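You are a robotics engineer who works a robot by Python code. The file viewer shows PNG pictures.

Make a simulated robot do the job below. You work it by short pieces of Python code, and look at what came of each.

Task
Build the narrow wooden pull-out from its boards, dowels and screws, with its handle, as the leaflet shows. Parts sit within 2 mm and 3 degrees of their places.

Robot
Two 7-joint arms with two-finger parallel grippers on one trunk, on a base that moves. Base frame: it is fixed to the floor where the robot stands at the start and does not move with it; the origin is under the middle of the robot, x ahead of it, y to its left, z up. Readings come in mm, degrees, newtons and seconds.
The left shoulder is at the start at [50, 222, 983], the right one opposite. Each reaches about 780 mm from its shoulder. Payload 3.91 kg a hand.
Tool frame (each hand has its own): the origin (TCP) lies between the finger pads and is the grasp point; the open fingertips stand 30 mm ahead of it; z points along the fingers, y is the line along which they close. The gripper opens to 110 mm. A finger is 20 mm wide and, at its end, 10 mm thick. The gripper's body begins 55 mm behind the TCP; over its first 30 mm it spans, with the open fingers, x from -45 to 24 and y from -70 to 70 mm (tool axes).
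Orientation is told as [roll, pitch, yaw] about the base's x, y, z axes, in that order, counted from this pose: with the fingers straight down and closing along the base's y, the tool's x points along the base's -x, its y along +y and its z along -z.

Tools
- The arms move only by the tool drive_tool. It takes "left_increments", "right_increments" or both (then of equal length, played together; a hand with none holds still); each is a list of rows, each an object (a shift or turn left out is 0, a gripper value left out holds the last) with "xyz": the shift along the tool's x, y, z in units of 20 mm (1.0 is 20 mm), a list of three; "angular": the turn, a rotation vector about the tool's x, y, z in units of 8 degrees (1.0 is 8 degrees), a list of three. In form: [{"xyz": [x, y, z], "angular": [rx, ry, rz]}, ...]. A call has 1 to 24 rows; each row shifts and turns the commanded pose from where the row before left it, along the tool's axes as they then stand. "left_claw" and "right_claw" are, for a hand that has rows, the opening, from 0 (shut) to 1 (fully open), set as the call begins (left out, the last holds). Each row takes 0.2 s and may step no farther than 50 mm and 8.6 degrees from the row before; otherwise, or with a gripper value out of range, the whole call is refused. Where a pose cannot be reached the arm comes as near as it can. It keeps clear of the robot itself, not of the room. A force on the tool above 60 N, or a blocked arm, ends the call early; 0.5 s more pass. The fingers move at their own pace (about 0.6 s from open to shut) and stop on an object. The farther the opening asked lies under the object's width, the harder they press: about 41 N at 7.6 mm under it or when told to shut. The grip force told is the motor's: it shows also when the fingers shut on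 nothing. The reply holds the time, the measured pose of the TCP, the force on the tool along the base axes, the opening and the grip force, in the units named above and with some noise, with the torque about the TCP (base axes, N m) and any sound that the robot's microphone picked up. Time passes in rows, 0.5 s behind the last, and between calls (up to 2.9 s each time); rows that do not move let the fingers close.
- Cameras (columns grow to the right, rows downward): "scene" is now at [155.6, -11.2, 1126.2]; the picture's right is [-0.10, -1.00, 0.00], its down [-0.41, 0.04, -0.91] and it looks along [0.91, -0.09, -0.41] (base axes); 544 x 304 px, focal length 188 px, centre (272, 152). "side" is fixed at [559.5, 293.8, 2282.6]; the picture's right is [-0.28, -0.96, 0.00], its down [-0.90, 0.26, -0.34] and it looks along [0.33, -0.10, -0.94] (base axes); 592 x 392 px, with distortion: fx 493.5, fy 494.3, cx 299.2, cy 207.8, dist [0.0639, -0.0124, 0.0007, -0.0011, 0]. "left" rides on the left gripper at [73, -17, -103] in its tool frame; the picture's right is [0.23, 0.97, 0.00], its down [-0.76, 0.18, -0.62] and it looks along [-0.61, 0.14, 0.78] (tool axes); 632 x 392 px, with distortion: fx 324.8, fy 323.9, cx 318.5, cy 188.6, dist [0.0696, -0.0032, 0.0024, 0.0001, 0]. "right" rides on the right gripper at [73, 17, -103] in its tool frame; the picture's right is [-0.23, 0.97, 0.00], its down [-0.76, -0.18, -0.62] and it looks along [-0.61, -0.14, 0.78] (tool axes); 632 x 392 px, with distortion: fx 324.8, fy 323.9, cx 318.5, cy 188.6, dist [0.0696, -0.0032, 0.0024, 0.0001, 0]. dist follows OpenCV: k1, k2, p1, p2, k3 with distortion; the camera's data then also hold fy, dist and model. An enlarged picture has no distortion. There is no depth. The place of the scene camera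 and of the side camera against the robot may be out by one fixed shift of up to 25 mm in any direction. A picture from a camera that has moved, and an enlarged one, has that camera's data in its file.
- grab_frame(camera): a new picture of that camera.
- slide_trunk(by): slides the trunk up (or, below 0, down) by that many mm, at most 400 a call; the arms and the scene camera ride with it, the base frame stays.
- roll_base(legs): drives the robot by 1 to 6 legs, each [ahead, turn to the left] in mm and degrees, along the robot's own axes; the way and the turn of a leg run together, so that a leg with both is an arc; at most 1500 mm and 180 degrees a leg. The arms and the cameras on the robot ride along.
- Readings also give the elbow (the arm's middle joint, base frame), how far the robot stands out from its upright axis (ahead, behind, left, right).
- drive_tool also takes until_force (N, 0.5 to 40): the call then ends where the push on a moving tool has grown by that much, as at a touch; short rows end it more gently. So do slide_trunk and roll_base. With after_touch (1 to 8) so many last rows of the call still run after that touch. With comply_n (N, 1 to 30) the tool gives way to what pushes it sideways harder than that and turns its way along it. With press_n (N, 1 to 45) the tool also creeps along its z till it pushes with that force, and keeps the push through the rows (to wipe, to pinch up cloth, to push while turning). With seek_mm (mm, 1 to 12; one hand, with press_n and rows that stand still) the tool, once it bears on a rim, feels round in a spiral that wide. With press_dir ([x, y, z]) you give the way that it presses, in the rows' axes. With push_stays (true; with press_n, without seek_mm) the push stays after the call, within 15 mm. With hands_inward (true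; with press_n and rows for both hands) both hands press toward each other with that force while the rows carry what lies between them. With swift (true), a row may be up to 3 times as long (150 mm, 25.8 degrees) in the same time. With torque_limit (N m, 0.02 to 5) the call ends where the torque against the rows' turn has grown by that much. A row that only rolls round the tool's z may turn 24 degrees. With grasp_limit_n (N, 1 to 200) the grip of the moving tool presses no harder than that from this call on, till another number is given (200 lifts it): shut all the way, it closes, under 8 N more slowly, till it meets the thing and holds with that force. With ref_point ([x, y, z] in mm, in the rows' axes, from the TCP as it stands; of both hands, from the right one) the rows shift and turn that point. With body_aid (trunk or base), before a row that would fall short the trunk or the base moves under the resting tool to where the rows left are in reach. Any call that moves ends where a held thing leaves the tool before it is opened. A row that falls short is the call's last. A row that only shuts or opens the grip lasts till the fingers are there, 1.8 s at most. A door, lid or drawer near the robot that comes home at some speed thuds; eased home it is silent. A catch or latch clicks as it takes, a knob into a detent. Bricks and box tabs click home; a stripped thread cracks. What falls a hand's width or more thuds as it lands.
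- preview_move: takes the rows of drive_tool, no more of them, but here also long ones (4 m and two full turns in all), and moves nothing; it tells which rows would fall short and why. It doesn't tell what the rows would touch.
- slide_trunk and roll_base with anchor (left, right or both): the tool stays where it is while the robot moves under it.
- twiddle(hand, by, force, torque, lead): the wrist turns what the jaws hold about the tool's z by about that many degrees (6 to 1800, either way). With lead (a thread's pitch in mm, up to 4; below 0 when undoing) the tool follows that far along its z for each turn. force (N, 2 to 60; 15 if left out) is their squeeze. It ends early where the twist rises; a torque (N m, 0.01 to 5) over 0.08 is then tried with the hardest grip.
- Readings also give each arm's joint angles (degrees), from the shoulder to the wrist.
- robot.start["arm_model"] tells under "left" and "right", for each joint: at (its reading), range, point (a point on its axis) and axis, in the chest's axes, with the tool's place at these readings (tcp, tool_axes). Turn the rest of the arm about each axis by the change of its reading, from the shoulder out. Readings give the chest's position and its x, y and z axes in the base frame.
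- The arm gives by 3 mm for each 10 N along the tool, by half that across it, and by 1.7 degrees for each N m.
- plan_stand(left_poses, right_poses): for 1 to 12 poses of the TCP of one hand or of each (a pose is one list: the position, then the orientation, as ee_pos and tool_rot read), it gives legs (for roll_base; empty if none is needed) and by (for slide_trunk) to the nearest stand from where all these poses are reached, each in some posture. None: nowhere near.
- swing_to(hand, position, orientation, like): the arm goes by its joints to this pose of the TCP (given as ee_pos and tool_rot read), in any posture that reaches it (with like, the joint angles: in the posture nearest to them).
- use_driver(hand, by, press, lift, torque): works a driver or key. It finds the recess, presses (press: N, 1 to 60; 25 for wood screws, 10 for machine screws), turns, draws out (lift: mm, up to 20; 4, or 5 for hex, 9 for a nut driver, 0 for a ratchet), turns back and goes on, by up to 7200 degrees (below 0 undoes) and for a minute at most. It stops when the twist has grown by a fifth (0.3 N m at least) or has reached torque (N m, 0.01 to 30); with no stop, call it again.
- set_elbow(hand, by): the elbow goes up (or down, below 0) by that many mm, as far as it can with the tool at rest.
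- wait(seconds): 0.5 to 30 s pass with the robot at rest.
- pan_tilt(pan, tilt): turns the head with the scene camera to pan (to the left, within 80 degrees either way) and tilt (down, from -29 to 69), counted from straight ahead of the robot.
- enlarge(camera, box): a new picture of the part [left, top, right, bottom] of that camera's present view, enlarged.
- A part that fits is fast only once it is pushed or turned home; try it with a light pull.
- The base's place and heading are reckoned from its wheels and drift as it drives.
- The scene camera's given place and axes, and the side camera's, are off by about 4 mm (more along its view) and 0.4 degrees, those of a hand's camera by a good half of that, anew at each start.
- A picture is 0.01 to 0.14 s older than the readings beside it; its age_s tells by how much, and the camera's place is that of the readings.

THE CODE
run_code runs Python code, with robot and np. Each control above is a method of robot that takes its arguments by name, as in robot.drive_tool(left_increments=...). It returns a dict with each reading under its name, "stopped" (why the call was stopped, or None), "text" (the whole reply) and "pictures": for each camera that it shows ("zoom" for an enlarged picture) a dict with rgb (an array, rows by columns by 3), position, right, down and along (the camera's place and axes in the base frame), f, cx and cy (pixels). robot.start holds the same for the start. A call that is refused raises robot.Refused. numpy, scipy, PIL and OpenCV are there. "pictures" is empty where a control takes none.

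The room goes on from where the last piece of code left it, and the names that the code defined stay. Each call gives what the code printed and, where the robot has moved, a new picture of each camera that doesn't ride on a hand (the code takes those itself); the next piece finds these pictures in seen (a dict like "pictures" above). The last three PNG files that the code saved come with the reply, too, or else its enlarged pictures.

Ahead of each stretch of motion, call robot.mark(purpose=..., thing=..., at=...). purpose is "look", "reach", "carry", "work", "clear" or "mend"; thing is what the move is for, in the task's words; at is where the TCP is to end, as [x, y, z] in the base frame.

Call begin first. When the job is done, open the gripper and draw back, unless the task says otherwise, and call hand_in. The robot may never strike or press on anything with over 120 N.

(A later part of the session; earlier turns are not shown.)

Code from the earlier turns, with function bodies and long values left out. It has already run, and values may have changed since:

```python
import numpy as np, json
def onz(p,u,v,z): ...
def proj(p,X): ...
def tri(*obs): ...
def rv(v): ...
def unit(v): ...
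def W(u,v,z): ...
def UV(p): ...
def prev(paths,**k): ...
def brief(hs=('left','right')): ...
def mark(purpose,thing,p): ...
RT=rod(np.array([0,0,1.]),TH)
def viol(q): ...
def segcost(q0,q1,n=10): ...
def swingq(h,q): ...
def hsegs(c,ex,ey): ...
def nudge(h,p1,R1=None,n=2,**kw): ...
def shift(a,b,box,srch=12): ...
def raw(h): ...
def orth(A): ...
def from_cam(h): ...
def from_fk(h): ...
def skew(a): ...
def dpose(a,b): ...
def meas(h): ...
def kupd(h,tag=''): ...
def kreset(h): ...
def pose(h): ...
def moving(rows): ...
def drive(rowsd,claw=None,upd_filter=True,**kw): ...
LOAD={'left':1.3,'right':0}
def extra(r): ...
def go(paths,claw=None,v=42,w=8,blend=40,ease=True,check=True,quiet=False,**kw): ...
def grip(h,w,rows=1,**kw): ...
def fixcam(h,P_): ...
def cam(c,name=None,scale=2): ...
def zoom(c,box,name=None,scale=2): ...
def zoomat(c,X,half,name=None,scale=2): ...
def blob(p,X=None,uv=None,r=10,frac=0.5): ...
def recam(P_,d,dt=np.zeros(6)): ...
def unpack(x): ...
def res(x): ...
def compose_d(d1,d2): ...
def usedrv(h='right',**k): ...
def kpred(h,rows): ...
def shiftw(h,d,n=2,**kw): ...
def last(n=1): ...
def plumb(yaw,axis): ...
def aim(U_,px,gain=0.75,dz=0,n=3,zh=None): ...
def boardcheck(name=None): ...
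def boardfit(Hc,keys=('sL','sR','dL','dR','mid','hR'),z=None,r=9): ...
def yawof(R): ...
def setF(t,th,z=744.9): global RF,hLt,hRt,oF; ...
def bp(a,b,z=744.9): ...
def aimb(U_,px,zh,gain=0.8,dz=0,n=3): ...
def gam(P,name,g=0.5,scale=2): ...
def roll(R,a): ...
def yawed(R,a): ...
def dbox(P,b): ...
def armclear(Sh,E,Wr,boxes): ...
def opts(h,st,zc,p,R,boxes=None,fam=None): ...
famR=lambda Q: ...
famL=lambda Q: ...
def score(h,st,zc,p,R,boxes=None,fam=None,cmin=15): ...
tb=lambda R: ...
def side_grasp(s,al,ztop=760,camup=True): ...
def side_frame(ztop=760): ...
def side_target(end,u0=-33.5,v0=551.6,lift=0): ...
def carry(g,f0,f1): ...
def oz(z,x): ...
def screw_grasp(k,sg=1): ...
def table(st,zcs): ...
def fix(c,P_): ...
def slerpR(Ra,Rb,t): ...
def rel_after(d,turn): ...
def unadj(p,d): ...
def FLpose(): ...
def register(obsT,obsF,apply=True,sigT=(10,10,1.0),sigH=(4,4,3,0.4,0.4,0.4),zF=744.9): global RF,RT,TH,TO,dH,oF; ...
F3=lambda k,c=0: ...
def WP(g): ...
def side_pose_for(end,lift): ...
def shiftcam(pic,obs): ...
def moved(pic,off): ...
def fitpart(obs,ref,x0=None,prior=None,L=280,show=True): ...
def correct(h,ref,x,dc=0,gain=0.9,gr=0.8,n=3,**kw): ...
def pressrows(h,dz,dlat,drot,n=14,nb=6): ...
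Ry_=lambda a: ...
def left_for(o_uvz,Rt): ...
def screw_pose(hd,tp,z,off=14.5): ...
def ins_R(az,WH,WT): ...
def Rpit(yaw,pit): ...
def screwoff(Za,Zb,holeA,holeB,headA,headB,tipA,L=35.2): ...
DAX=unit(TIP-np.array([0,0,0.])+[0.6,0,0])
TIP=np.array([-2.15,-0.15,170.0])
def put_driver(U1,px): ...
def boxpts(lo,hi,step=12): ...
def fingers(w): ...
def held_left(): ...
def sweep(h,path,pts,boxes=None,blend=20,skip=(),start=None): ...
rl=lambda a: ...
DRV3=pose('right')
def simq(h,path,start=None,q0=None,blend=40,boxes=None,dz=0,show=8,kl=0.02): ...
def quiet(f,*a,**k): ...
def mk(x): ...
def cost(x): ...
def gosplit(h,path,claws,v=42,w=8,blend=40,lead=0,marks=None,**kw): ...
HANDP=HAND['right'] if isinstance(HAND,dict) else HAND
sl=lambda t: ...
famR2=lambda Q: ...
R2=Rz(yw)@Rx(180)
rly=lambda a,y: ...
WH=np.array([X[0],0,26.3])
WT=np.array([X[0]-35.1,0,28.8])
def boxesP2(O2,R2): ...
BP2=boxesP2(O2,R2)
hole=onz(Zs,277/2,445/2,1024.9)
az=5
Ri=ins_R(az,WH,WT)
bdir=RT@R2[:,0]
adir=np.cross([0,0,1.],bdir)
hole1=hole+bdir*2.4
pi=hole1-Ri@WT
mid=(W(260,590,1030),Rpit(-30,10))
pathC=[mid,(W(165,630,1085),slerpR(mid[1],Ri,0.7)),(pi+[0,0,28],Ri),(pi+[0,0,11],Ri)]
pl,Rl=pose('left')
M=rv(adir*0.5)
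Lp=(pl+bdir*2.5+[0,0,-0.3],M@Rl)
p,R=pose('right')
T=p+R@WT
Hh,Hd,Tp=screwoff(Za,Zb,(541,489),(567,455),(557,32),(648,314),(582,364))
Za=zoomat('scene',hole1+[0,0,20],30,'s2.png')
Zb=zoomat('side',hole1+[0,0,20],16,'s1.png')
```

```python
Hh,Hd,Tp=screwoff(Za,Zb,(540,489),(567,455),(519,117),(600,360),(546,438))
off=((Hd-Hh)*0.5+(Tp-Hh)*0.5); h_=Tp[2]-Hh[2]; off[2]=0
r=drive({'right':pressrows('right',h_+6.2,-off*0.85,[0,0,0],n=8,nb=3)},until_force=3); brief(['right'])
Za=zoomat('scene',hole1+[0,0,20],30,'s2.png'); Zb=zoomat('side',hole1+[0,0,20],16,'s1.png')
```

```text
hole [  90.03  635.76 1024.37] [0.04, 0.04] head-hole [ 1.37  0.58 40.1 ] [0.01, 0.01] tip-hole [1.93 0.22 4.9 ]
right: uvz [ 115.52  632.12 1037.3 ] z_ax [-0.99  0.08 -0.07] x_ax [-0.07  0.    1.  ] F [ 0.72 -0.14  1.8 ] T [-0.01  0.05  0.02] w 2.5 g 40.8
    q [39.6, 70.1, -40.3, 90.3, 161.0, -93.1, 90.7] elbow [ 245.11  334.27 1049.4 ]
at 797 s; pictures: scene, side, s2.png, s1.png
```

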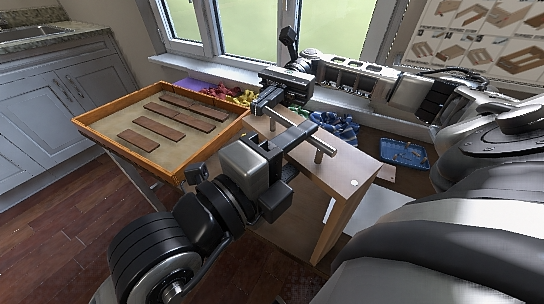

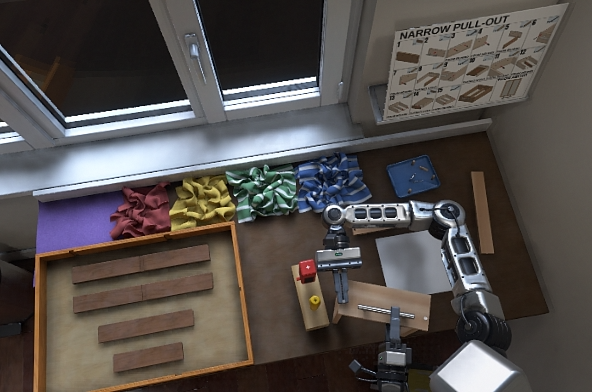

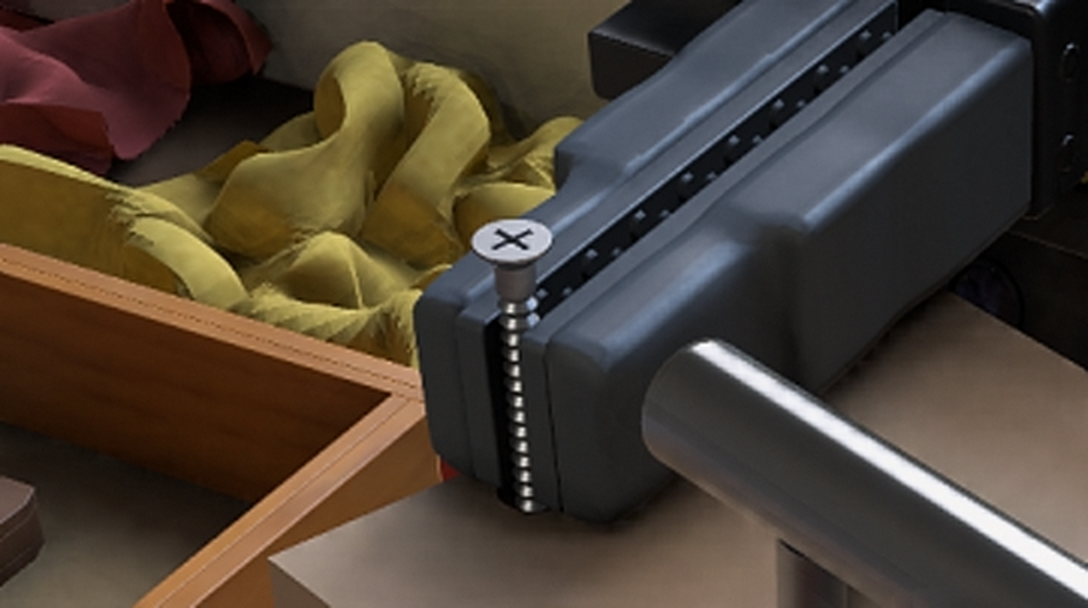

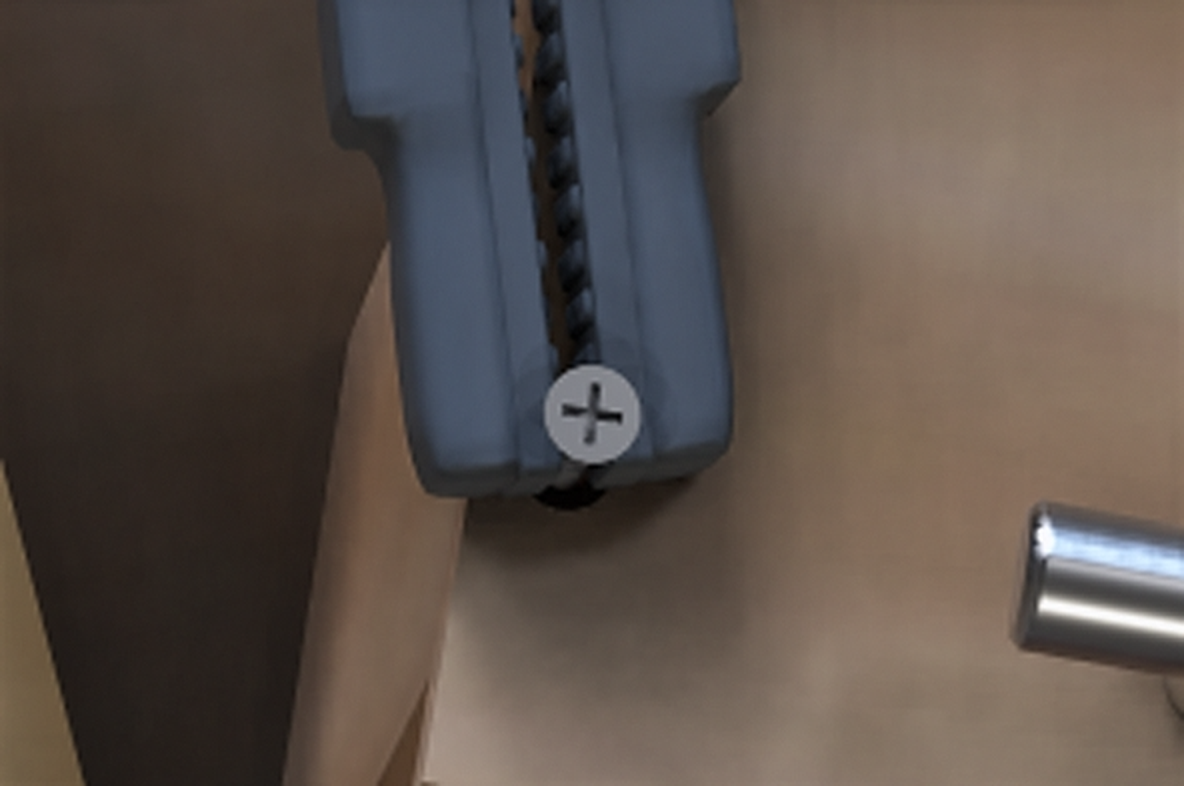

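```python
Hh2,Hd,_=screwoff(Za,Zb,(540,491),(567,458),(511,239),(592,413),None)
grip('right',6.5,rows=2)
Za=zoomat('scene',hole1+[0,0,20],30,'s2.png')
```

```text
hole [  89.82  635.77 1024.28] [0.01, 0.01] head-hole [-0.87  0.74 28.73] [0.11, 0.11] tip-hole None
right width 6.4 grip 30.3 F [0.41 1.04 2.5 ] T [-0.04  0.08 -0.01]
at 800 s; pictures: scene, side, s2.png
```

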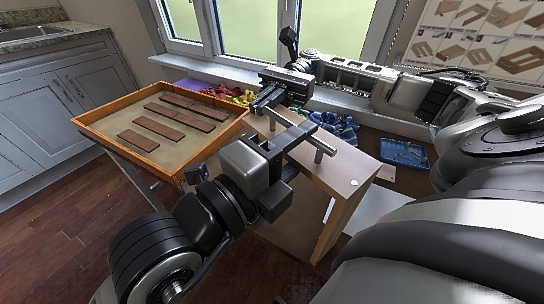

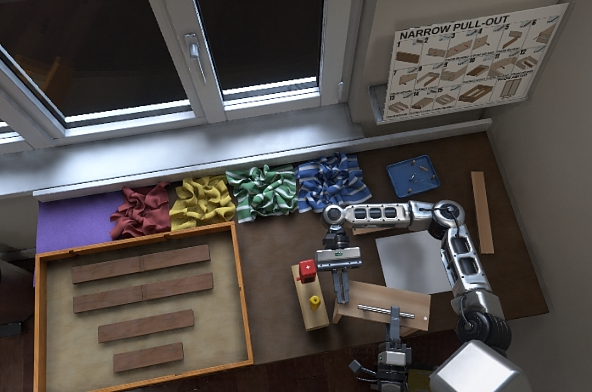

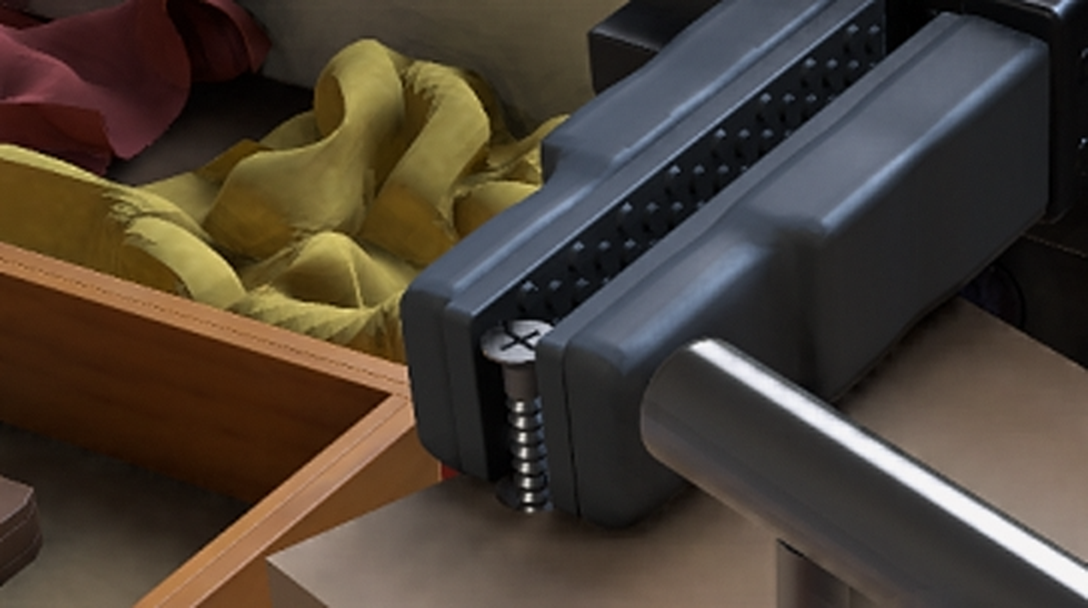

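```python
p,R=pose('right'); print(UV(DRV3[0]),RT.T@DRV3[1])
preD=(DRV3[0]+[0,0,92],DRV3[1])
pathD=[(p+RT@np.array([22,0,8]),R),(W(190,650,1065),Rpit(15,50)),(W(208,695,1045),slerpR(Rpit(15,50),DRV3[1],0.9)),preD]
o2=simq('right',pathD+[DRV3],boxes=BP2,show=8,kl=0.05,blend=25); sweep('right',pathD[1:]+[DRV3],np.r_[HANDP,fingers(64)],BP2,blend=25,start=pathD[0],skip=('red',))
print(prev({'right':pathD+[DRV3]},blend=25)['text'][:200])
```

```text
[204.71 701.02 906.44] [[ 0.04 -1.   -0.01]
 [-1.   -0.04 -0.  ]
 [-0.    0.01 -1.  ]]
  [ 123.  632. 1040.] [ 40.  70. -40.  89. 161. -94.  91.] E [ 247.  335. 1050.] clear 35 margin 3
  [ 163.  641. 1055.] [  57.   62.  -40.   77.  143. -113.   96.] E [ 247.  389. 1057.] clear 22 margin 2
  [ 191.  652. 1064.] [  73.   55.  -47.   69.  124. -127.   86.] E [ 243.  436. 1087.] clear 25 margin -12
  [ 196.  664. 1059.] [  79.   52.  -54.   70.  113. -129.   64.] E [ 239.  454. 1103.] clear 30 margin -14
  [ 200.  676. 1053.] [  85.   52.  -61.   74.  104. -126.   43.] E [ 239.  457. 1119.] clear 36 margin -11
  [ 205.  688. 1048.] [  88.   54.  -67.   82.   97. -119.   25.] E [ 242.  448. 1130.] clear 42 margin -4
  [205. 700. 994.] [  85.   59.  -72.   93.   89. -104.   11.] E [ 249.  424. 1118.] clear 40 margin 11
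  [205. 701. 906.] [ 76.  60. -77.  94.  84. -91.  10.] E [ 249.  416. 1092.] clear 30 margin 24
min clear 22 min margin -14
{'yellow': (np.float64(16.7), 0.95), 'redbar': (np.float64(19.7), 0.95), 'f0': (np.float64(7.9), 0.04), 'f1': (np.float64(7.9), 0.04), 'f2': (np.float64(11.9), 0.0), 'f3': (np.float64(43.0), 0.0), 'bar': (np.float64(30.1), 0.0), 'sR': (np.float64(20.9), 0.95)}
every row is in reach
at 802 s; pictures: scene, side
```

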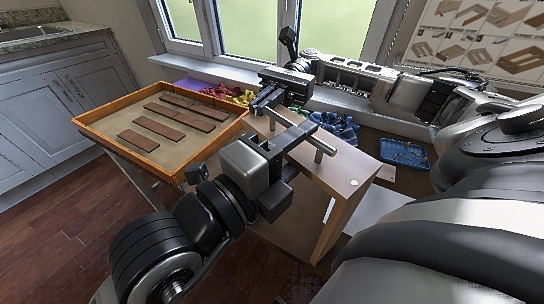

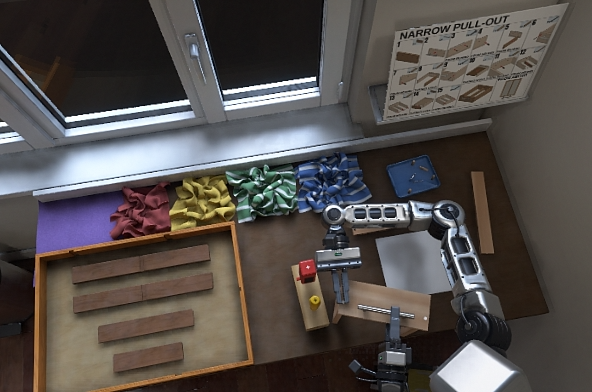

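```python
pathD=[(p+RT@np.array([24,0,10]),R),(W(180,640,1062),Rpit(15,52)),(W(208,690,1035),slerpR(Rpit(15,50),DRV3[1],0.9)),preD]
r=gosplit('right',pathD,[(0,15),(0.3,64)],lead=1,blend=25,v=36,marks=[('clear','wood screw',pathD[0][0]),('reach','red driver',DRV3[0])])
Za=zoomat('scene',hole1+[0,0,10],30,'s2.png')
p,R=pose('right'); U1=zoomat('right',W(206,702,955),110,'u1.png')
for X in ((227,722,955),(226,683,955),(189,681,955),(188,720,955)): print(X,(proj(U1,W(*X))*2).round())
```

```text
right: uvz [204.84 702.25 996.83] z_ax [-0.01  0.   -1.  ] x_ax [ 0.04 -1.   -0.  ] F [ 0.32 -0.17 -0.7 ] T [-0.02 -0.04 -0.01] w 64.4 g 0.0
    q [102.1, 59.8, -95.5, 93.0, 96.7, -94.4, 9.9] elbow [ 248.26  417.58 1159.2 ]
(227, 722, 955) [452. 616.]
(226, 683, 955) [339. 216.]
(189, 681, 955) [794. 106.]
(188, 720, 955) [867. 531.]
at 809 s; pictures: scene, side, s2.png, u1.png
```

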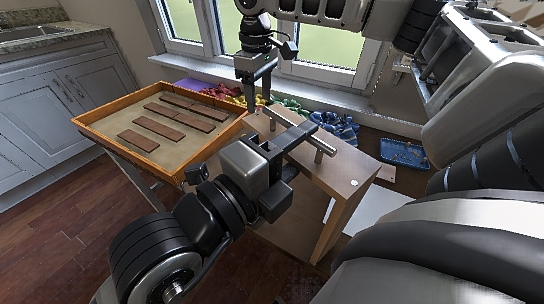

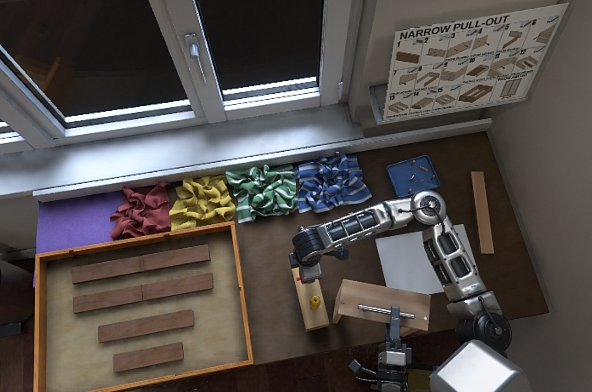

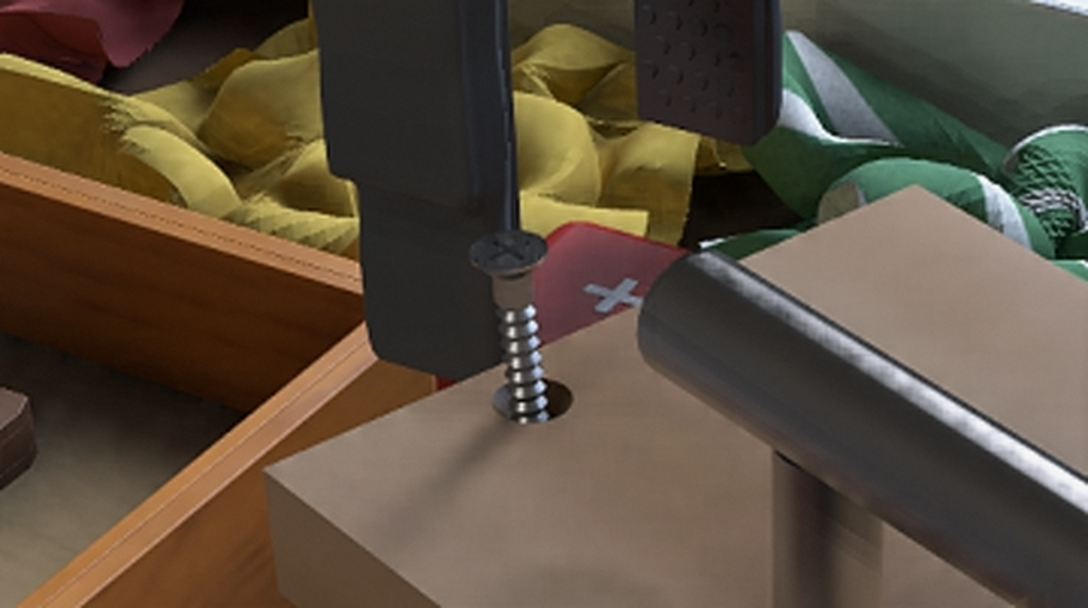

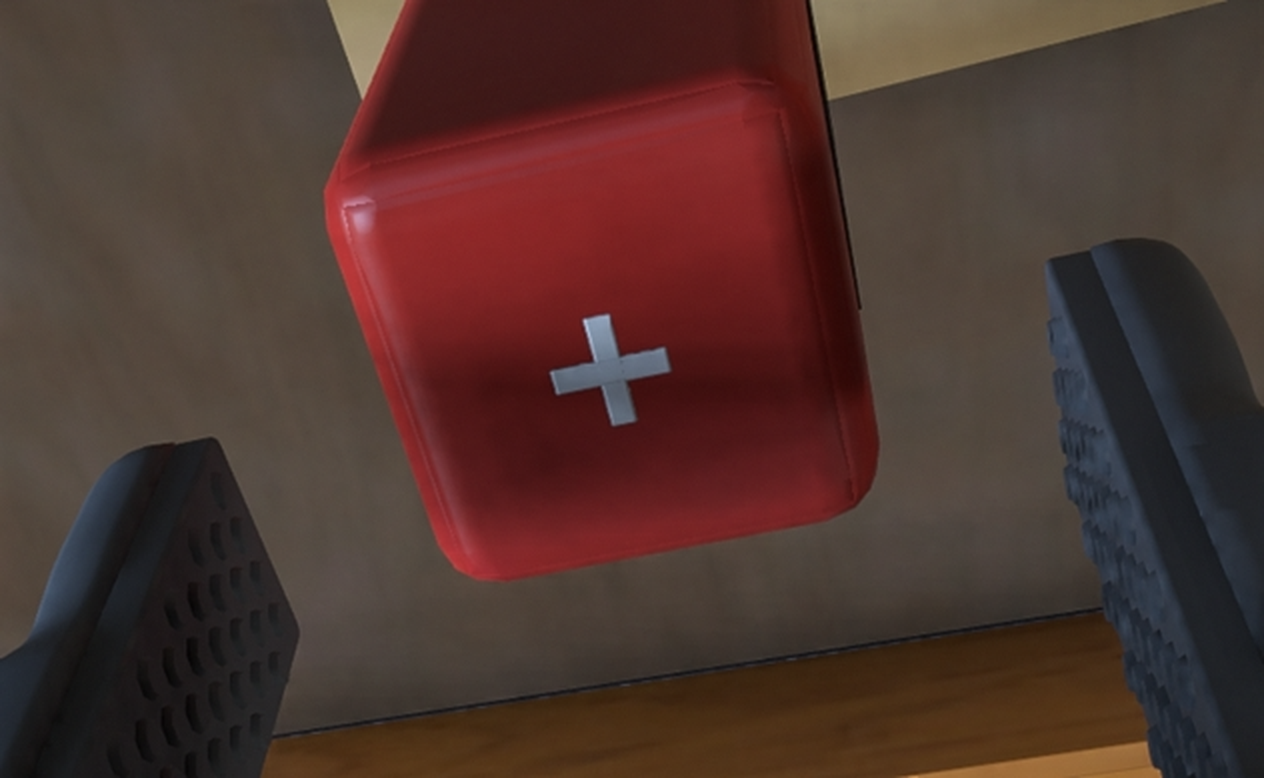

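```python
Xc=onz(U1,610/2,369/2,955); print(UV(Xc))
Rg=DRV3[1]; hole_b=W(204.4,702.8,800); ax=unit(hole_b-Xc); pg=Xc+ax*48.6; print(UV(pg),RT.T@ax)
pg=0.5*pg+0.5*DRV3[0]
r=go({'right':[(pg+[0,0,25],Rg)]},v=24,quiet=True)
r=go({'right':[(pg,Rg)]},v=8,until_force=5)
grip('right',0)
p,R=pose('right'); DRV4=(p.copy(),R.copy()); U1=zoomat('right',p+R@[0,0,105],70,'u1.png'); print(proj(U1,hole_b)*2)
```

```text
[207.44 700.09 955.  ]
[206.49 700.94 906.42] [-0.02  0.02 -1.  ]
right: uvz [204.31 700.64 906.11] z_ax [-0.01  0.   -1.  ] x_ax [ 0.04 -1.   -0.  ] F [0.44 0.74 0.2 ] T [ 0.02 -0.03 -0.01] w 64.4 g 0.1
    q [93.5, 60.4, -100.4, 94.4, 91.5, -82.3, 10.5] elbow [ 248.32  417.99 1133.5 ]
right width 41.9 grip 41.0 F [ 0.71 -0.04 -0.3 ] T [ 0.04 -0.07  0.  ]
[626.39 406.9 ]
at 816 s; pictures: scene, side, u1.png
```

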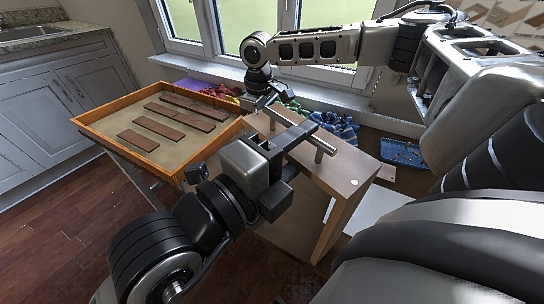

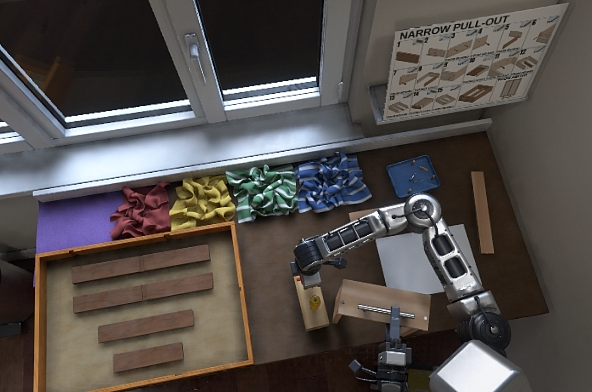

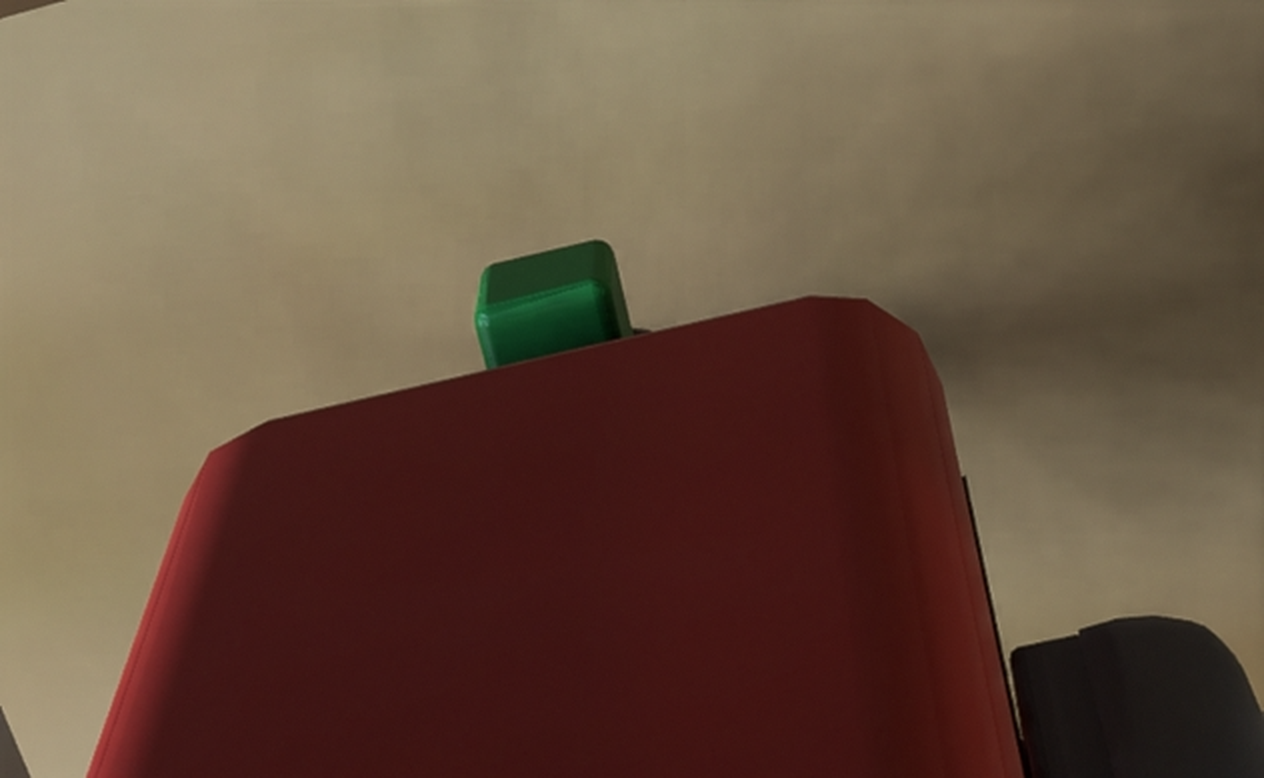

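```python
p,R=pose('right'); Zb=zoomat('side',hole1+[0,0,20],16,'s1.png'); Za=zoomat('scene',hole1+[0,0,10],30,'s2.png')
Rd=plumb(75,DAX); hd0=Hh2+[0,0,17.5]; pd=hd0+[0,0,12]-Rd@TIP
pathE=[(p-R[:,2]*85,R),(W(185,675,1130),slerpR(R,Rd,0.3)),(pd+RT@np.array([55,15,8]),Rd),(pd,Rd)]
DRVP=np.r_[boxpts([-21,-21,-49],[21,21,75]),boxpts([-3,-3,75],[3,3,170]),boxpts([-42,-6,70],[25,6,90])]
o2=simq('right',pathE,boxes=BP2,show=8,kl=0.05,blend=25); sweep('right',pathE[1:],np.r_[HANDP,fingers(42),DRVP],BP2,blend=25,start=pathE[0],skip=('red','redbar'))
print(prev({'right':pathE+[(pd-[0,0,30],Rd)]},blend=25)['text'][:300])
```

```text
[204. 701. 914.] [  94.   61. -100.   94.   92.  -83.   10.] E [ 250.  416. 1135.] clear 47 margin 32
  [205. 700. 970.] [ 98.  61. -95.  94.  94. -92.  10.] E [ 250.  415. 1148.] clear 50 margin 23
  [ 200.  694. 1025.] [ 102.   60.  -90.   94.   97. -100.   13.] E [ 248.  414. 1162.] clear 52 margin 15
  [ 192.  684. 1079.] [ 108.   59.  -87.   93.  101. -107.   16.] E [ 246.  415. 1179.] clear 53 margin 8
  [ 185.  676. 1126.] [ 112.   57.  -85.   91.  104. -114.   20.] E [ 241.  419. 1195.] clear 53 margin 1
  [ 166.  664. 1177.] [ 118.   54.  -83.   89.  108. -120.   28.] E [ 233.  425. 1219.] clear 53 margin -5
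  [ 142.  650. 1224.] [ 125.   50.  -82.   86.  114. -125.   38.] E [ 221.  432. 1245.] clear 53 margin -10
  [  90.  635. 1224.] [ 127.   49.  -82.   95.  121. -122.   51.] E [ 216.  432. 1254.] clear 53 margin -7
min clear 47 min margin -10
{'block': (np.float64(26.9), 0.0), 'yellow': (np.float64(41.9), 0.04), 'f0': (np.float64(9.3), 0.69), 'f1': (np.float64(31.8), 0.98), 'f2': (np.float64(55.7), 0.98), 'bar': (np.float64(26.7), 0.98), 'sR': (np.float64(17.6), 0.65)}
every row is in reach
at 819 s; pictures: scene, side, s1.png, s2.png
```

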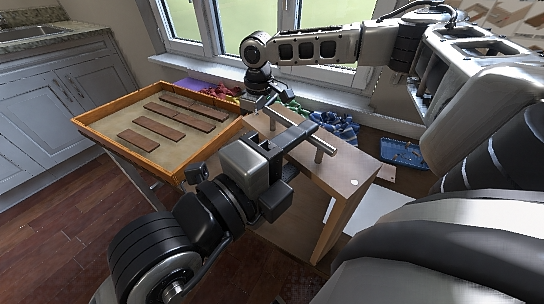

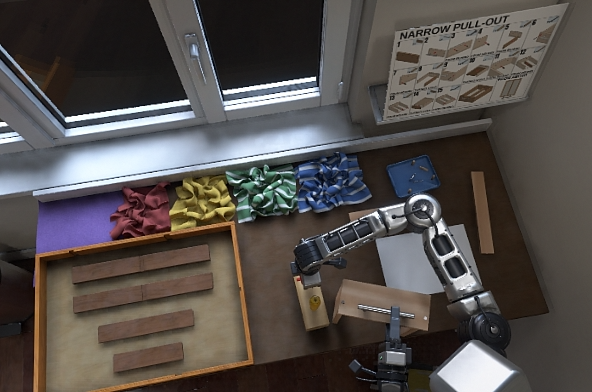

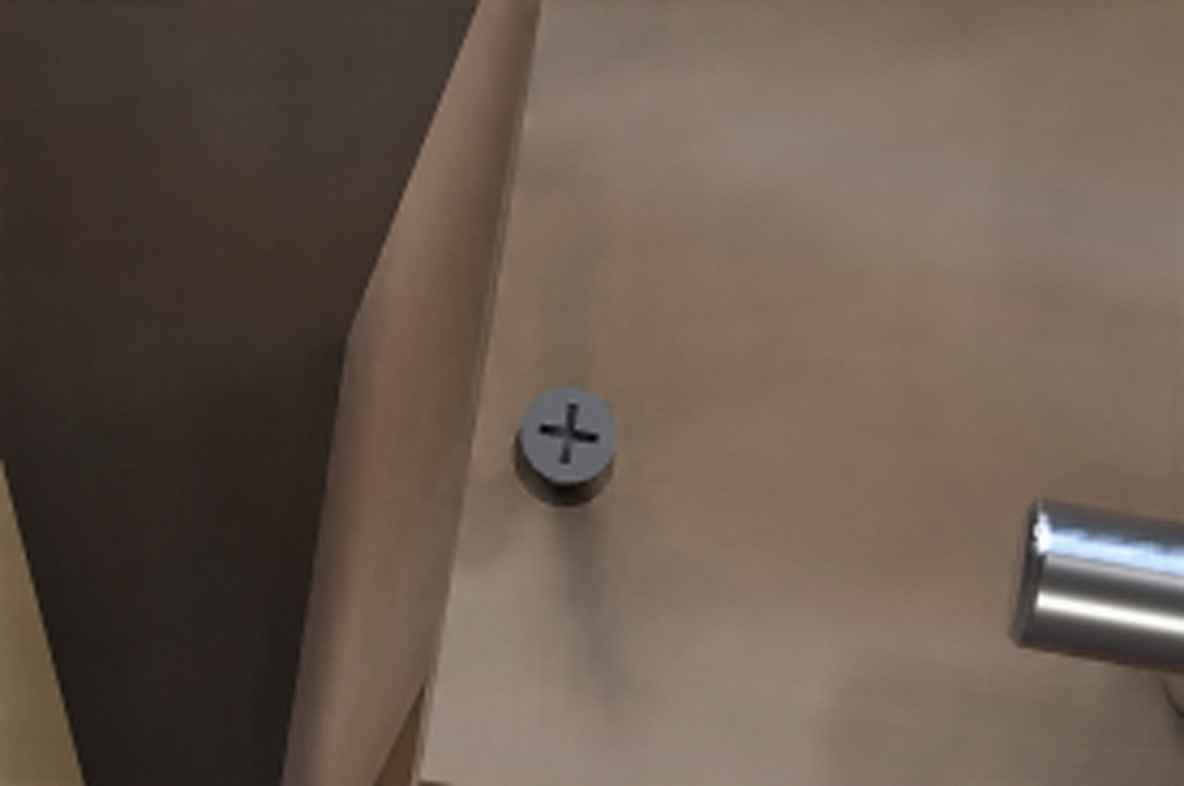

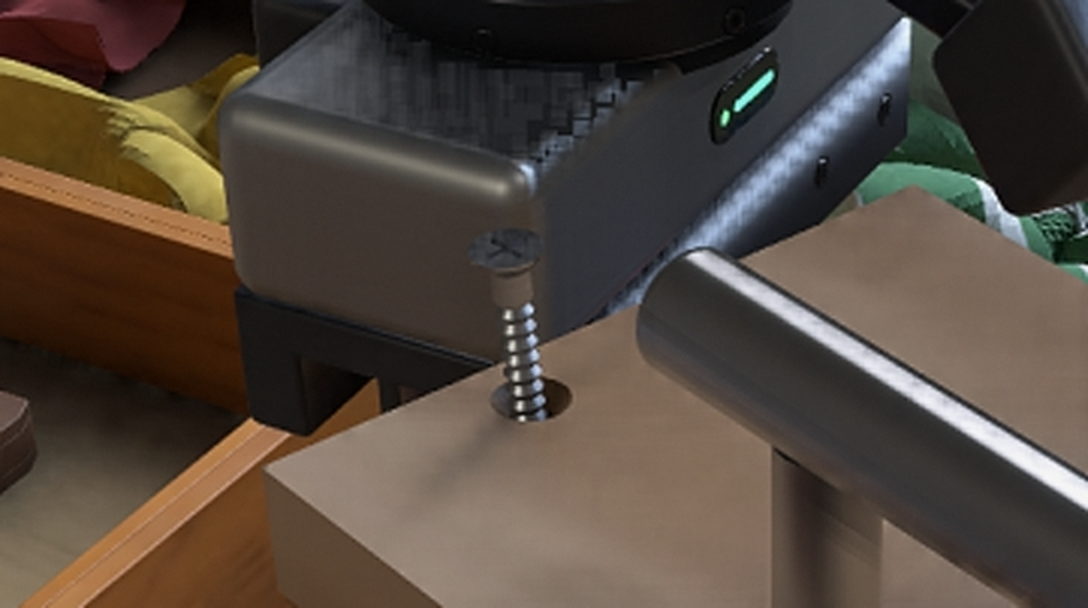

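```python
Hh3,Hd3,_=screwoff(Za,Zb,(531,399),(565,456),(505,248),(568,433),None)
pd=(Hd3*0.6+(Hh3+[0,0,Hd3[2]-Hh3[2]])*0.4)+[0,0,11]-Rd@TIP
pathE=[(p-R[:,2]*85,R),(W(192,685,1140),slerpR(R,Rd,0.3)),(pd+RT@np.array([65,35,8]),Rd),(pd,Rd)]
mark('carry','red driver',pd-[0,0,6]); LOAD['right']=3
r=go({'right':pathE},v=34,blend=25)
p,R=pose('right'); T=p+R@TIP
Za=zoomat('scene',Hd3+[0,0,5],30,'s2.png'); U1=zoomat('right',p+R@[0,0,178],45,'u1.png'); gam(U1,'u1.png',0.7)
print('tip',UV(T),'px scene',proj(Za,T)*2,'hand tip',proj(U1,T)*2,'target',proj(U1,[T[0],T[1],Hd3[2]])*2,'head pred',proj(U1,Hd3)*2)
```

```text
hole [  89.89  636.02 1024.62] [0.11, 0.11] head-hole [-0.65  1.43 17.34] [0.14, 0.14] tip-hole None
right: uvz [  91.52  637.79 1223.67] z_ax [-0.   -0.01 -1.  ] x_ax [-0.26 -0.97  0.01] F [ 0.69  0.16 -3.3 ] T [-0.02  0.01  0.01] w 41.9 g 41.7
    q [147.0, 47.7, -110.7, 94.8, 129.6, -110.2, 41.6] elbow [ 195.61  392.27 1304.7 ]
tip [  91.59  638.41 1053.66] px scene [544.63 229.72] hand tip [636.14 464.91] target [637.92 408.62] head pred [665.53 373.39]
at 823 s; pictures: scene, side, s2.png, u1.png
```

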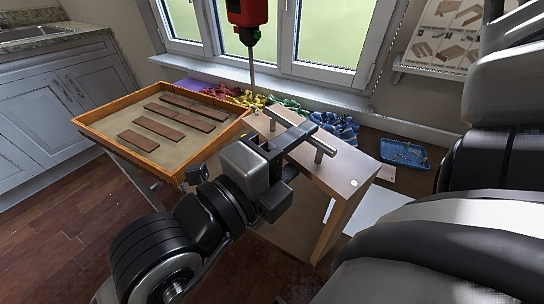

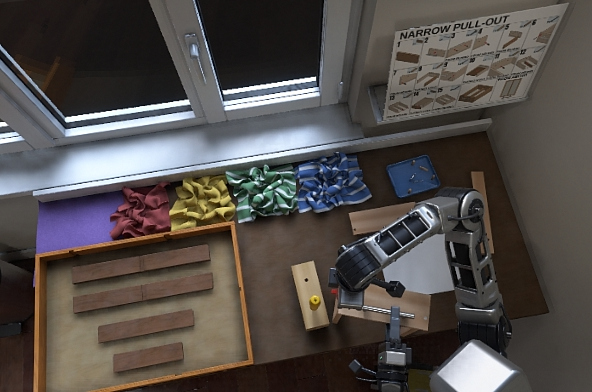

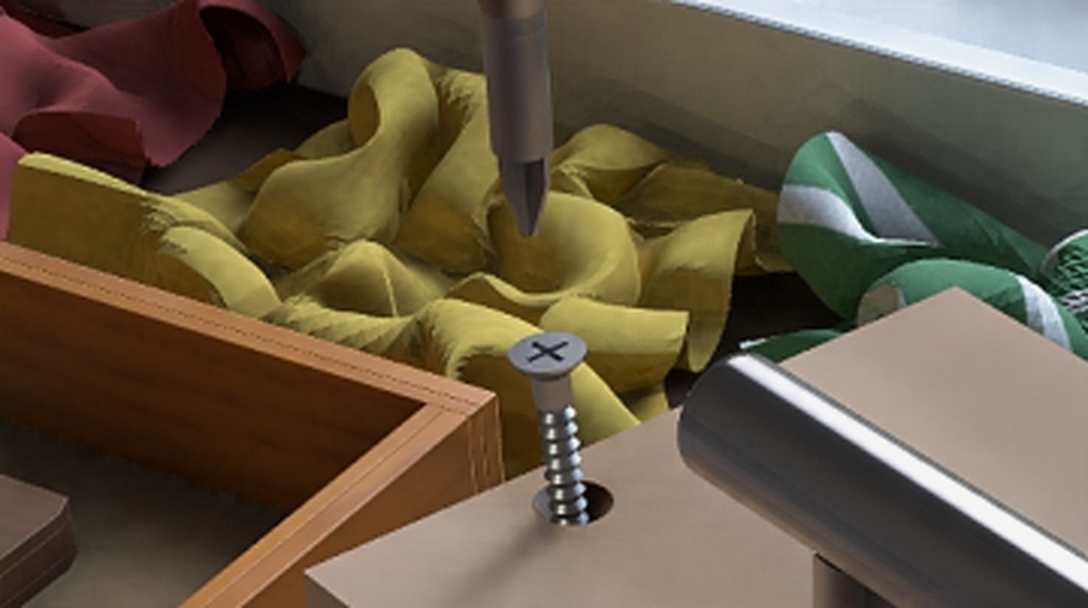

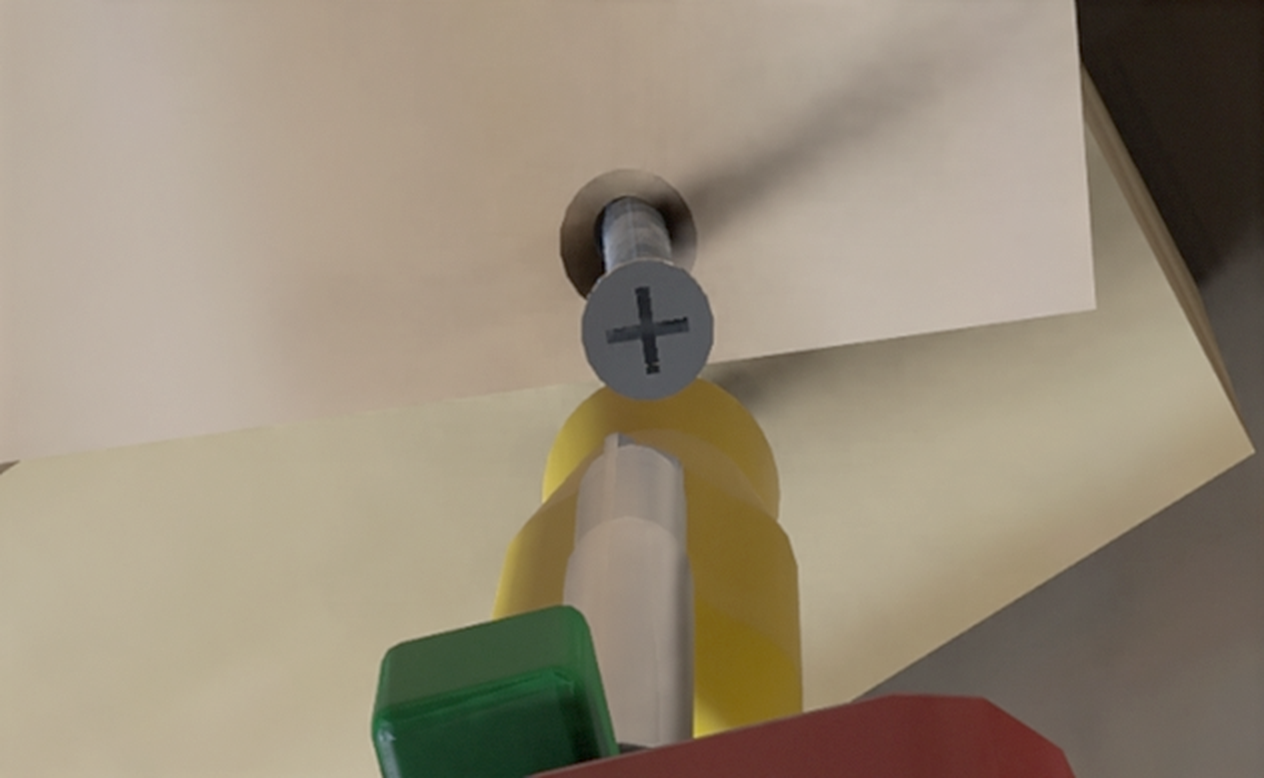

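```python
Xh,e1=tri((U1,647/2,330/2),(Za,547/2,350/2)); Xo,e3=tri((U1,628/2,237/2),(Za,572/2,501/2)); Xt,e2=tri((U1,631/2,465/2),(Za,529/2,237/2))
print('head',UV(Xh),e1,'hole',UV(Xo),e3,'tip',UV(Xt),e2,'head-tip',RT.T@(Xh-Xt),'hole-tip',RT.T@(Xo-Xt)); print('tip in tool',R.T@(Xt-p))
```

```text
head [  88.43  635.62 1042.79] [1.07, 1.07] hole [  88.99  634.11 1025.59] [1.16, 1.16] tip [  91.58  639.28 1052.57] [0.85, 0.85] head-tip [-3.14 -3.66 -9.78] hole-tip [ -2.59  -5.17 -26.98]
tip in tool [ -3.     0.09 171.09]
at 823 s; pictures: none, as the robot has not moved
```

```python
TIP=np.array([-2.6,0.0,170.5])
shiftw('right',RT@np.array([-3.0,-3.7,0])*0.9+[0,0,-5],3)
p,R=pose('right'); T=p+R@TIP
Za=zoomat('scene',Hd3+[0,0,5],30,'s2.png'); U1=zoomat('right',p+R@[0,0,178],45,'u1.png'); gam(U1,'u1.png',0.7)
print('hand tip',proj(U1,T)*2,'target',proj(U1,[T[0],T[1],Xh[2]])*2); brief()
```

```text
hand tip [640.6 469.8] target [641.41 439.65]
left: uvz [  26.1   524.07 1032.89] z_ax [ 0.96 -0.27 -0.01] x_ax [0.27 0.96 0.  ] F [-1.87  0.74  5.  ] T [0.01 0.08 0.02] w 50.4 g 40.7
    q [20.5, -3.7, -63.1, 122.0, -146.5, 42.9, 81.9] elbow [-383.39  606.37  855.  ]
right: uvz [  88.75  634.55 1219.45] z_ax [-0.   -0.01 -1.  ] x_ax [-0.26 -0.97  0.01] F [-0.52 -0.95 -2.4 ] T [-0.04  0.01  0.01] w 41.9 g 40.8
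    q [147.1, 48.4, -110.5, 96.4, 129.8, -109.7, 42.5] elbow [ 198.87  391.76 1300.3 ]
at 826 s; pictures: scene, side, s2.png, u1.png
```

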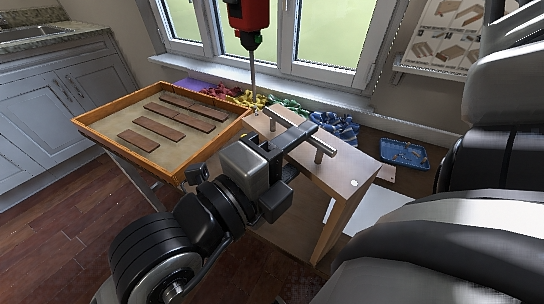

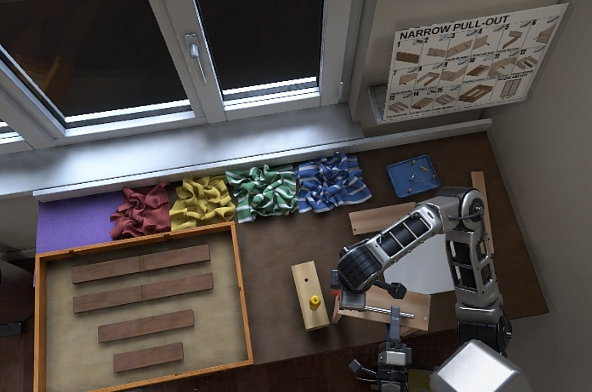

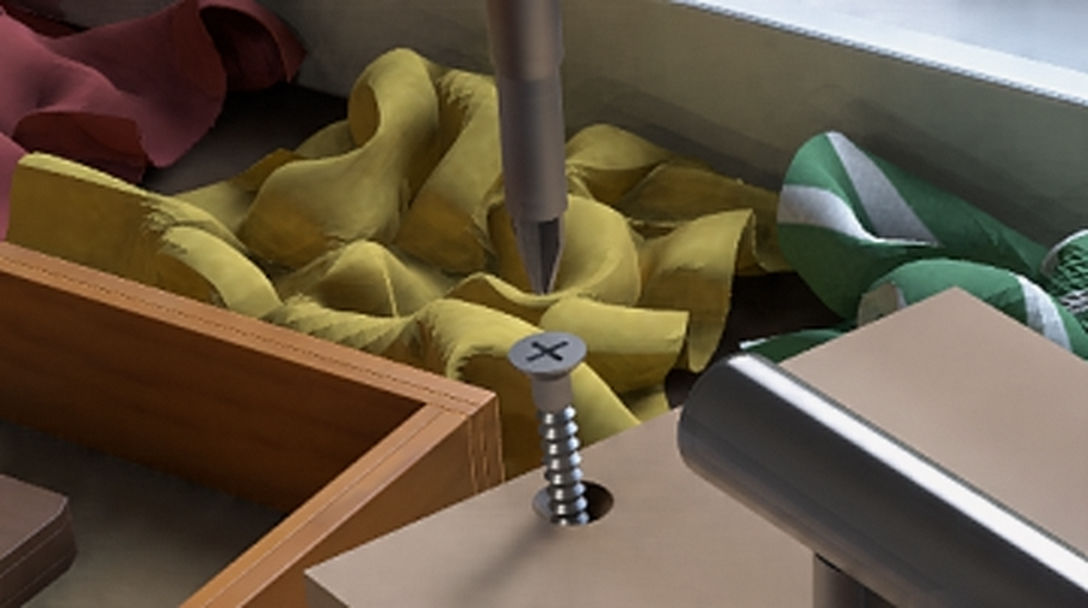

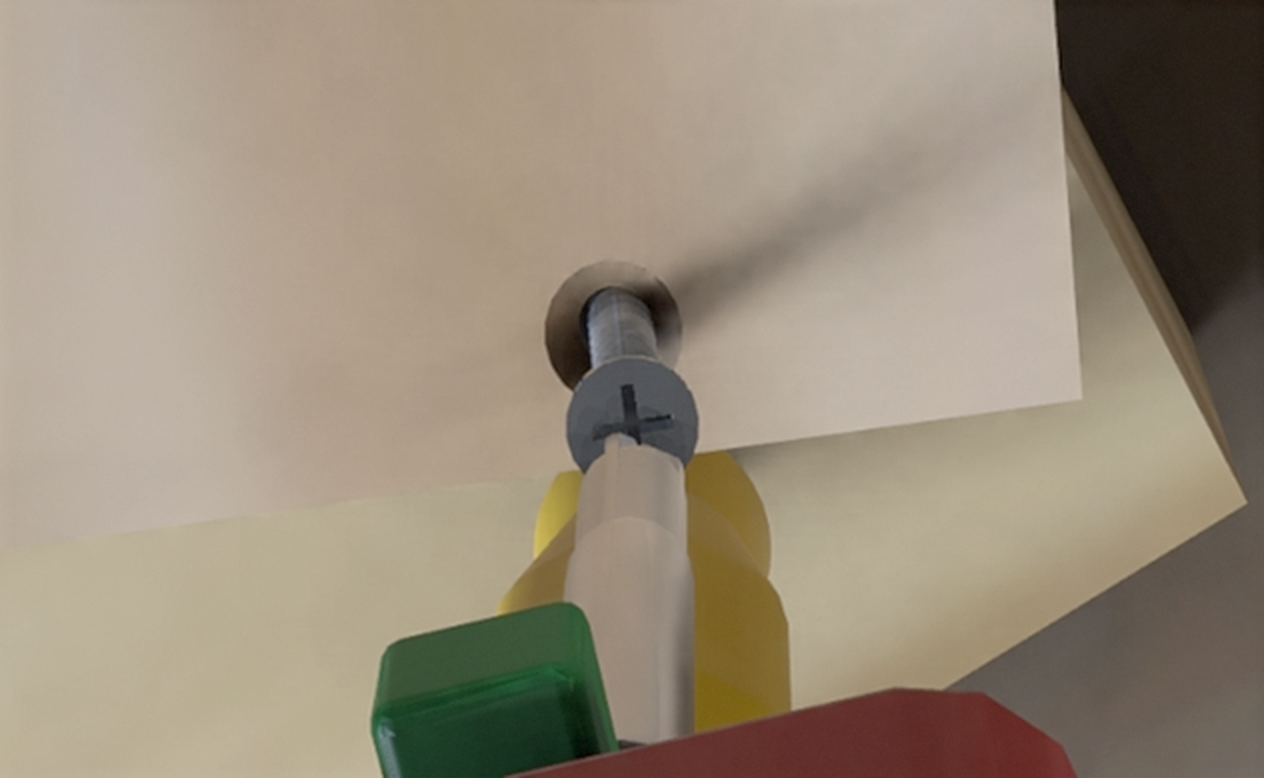

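```python
p,R=pose('right'); mark('work','wood screw',p+[0,0,-24])
r=usedrv(by=7200,press=28,lift=6); brief(['left'])
Za=zoomat('scene',Hd3+[0,0,-12],30,'s2.png'); p,R=pose('right'); U1=zoomat('right',p+R@[0,0,178],45,'u1.png'); gam(U1,'u1.png',0.7)
```

```text
>> turned: 0.0
  >> stopped: the driver has come to a stand: the screw is home, or wants a harder push
stopped: the driver has come to a stand: the screw is home, or wants a harder push t 854.4
right: uvz [  90.52  635.09 1195.23] z_ax [-0.01 -0.02 -1.  ] x_ax [-0.23 -0.97  0.02] F [ 0.09  0.11 -1.9 ] T [-0.02 -0.02 -0.01] w 41.9 g 40.8
    q [143.4, 50.8, -109.0, 100.0, 127.7, -108.2, 42.4] elbow [ 209.77  393.34 1288.7 ]
left: uvz [  26.1   524.07 1032.89] z_ax [ 0.96 -0.27 -0.01] x_ax [0.27 0.96 0.  ] F [-1.99 -2.39  3.5 ] T [-0.05  0.08 -0.05] w 50.4 g 41.4
    q [20.5, -3.6, -63.1, 122.1, -146.3, 43.0, 81.9] elbow [-381.07  601.76  856.3 ]
at 855 s; pictures: scene, side, s2.png, u1.png
```

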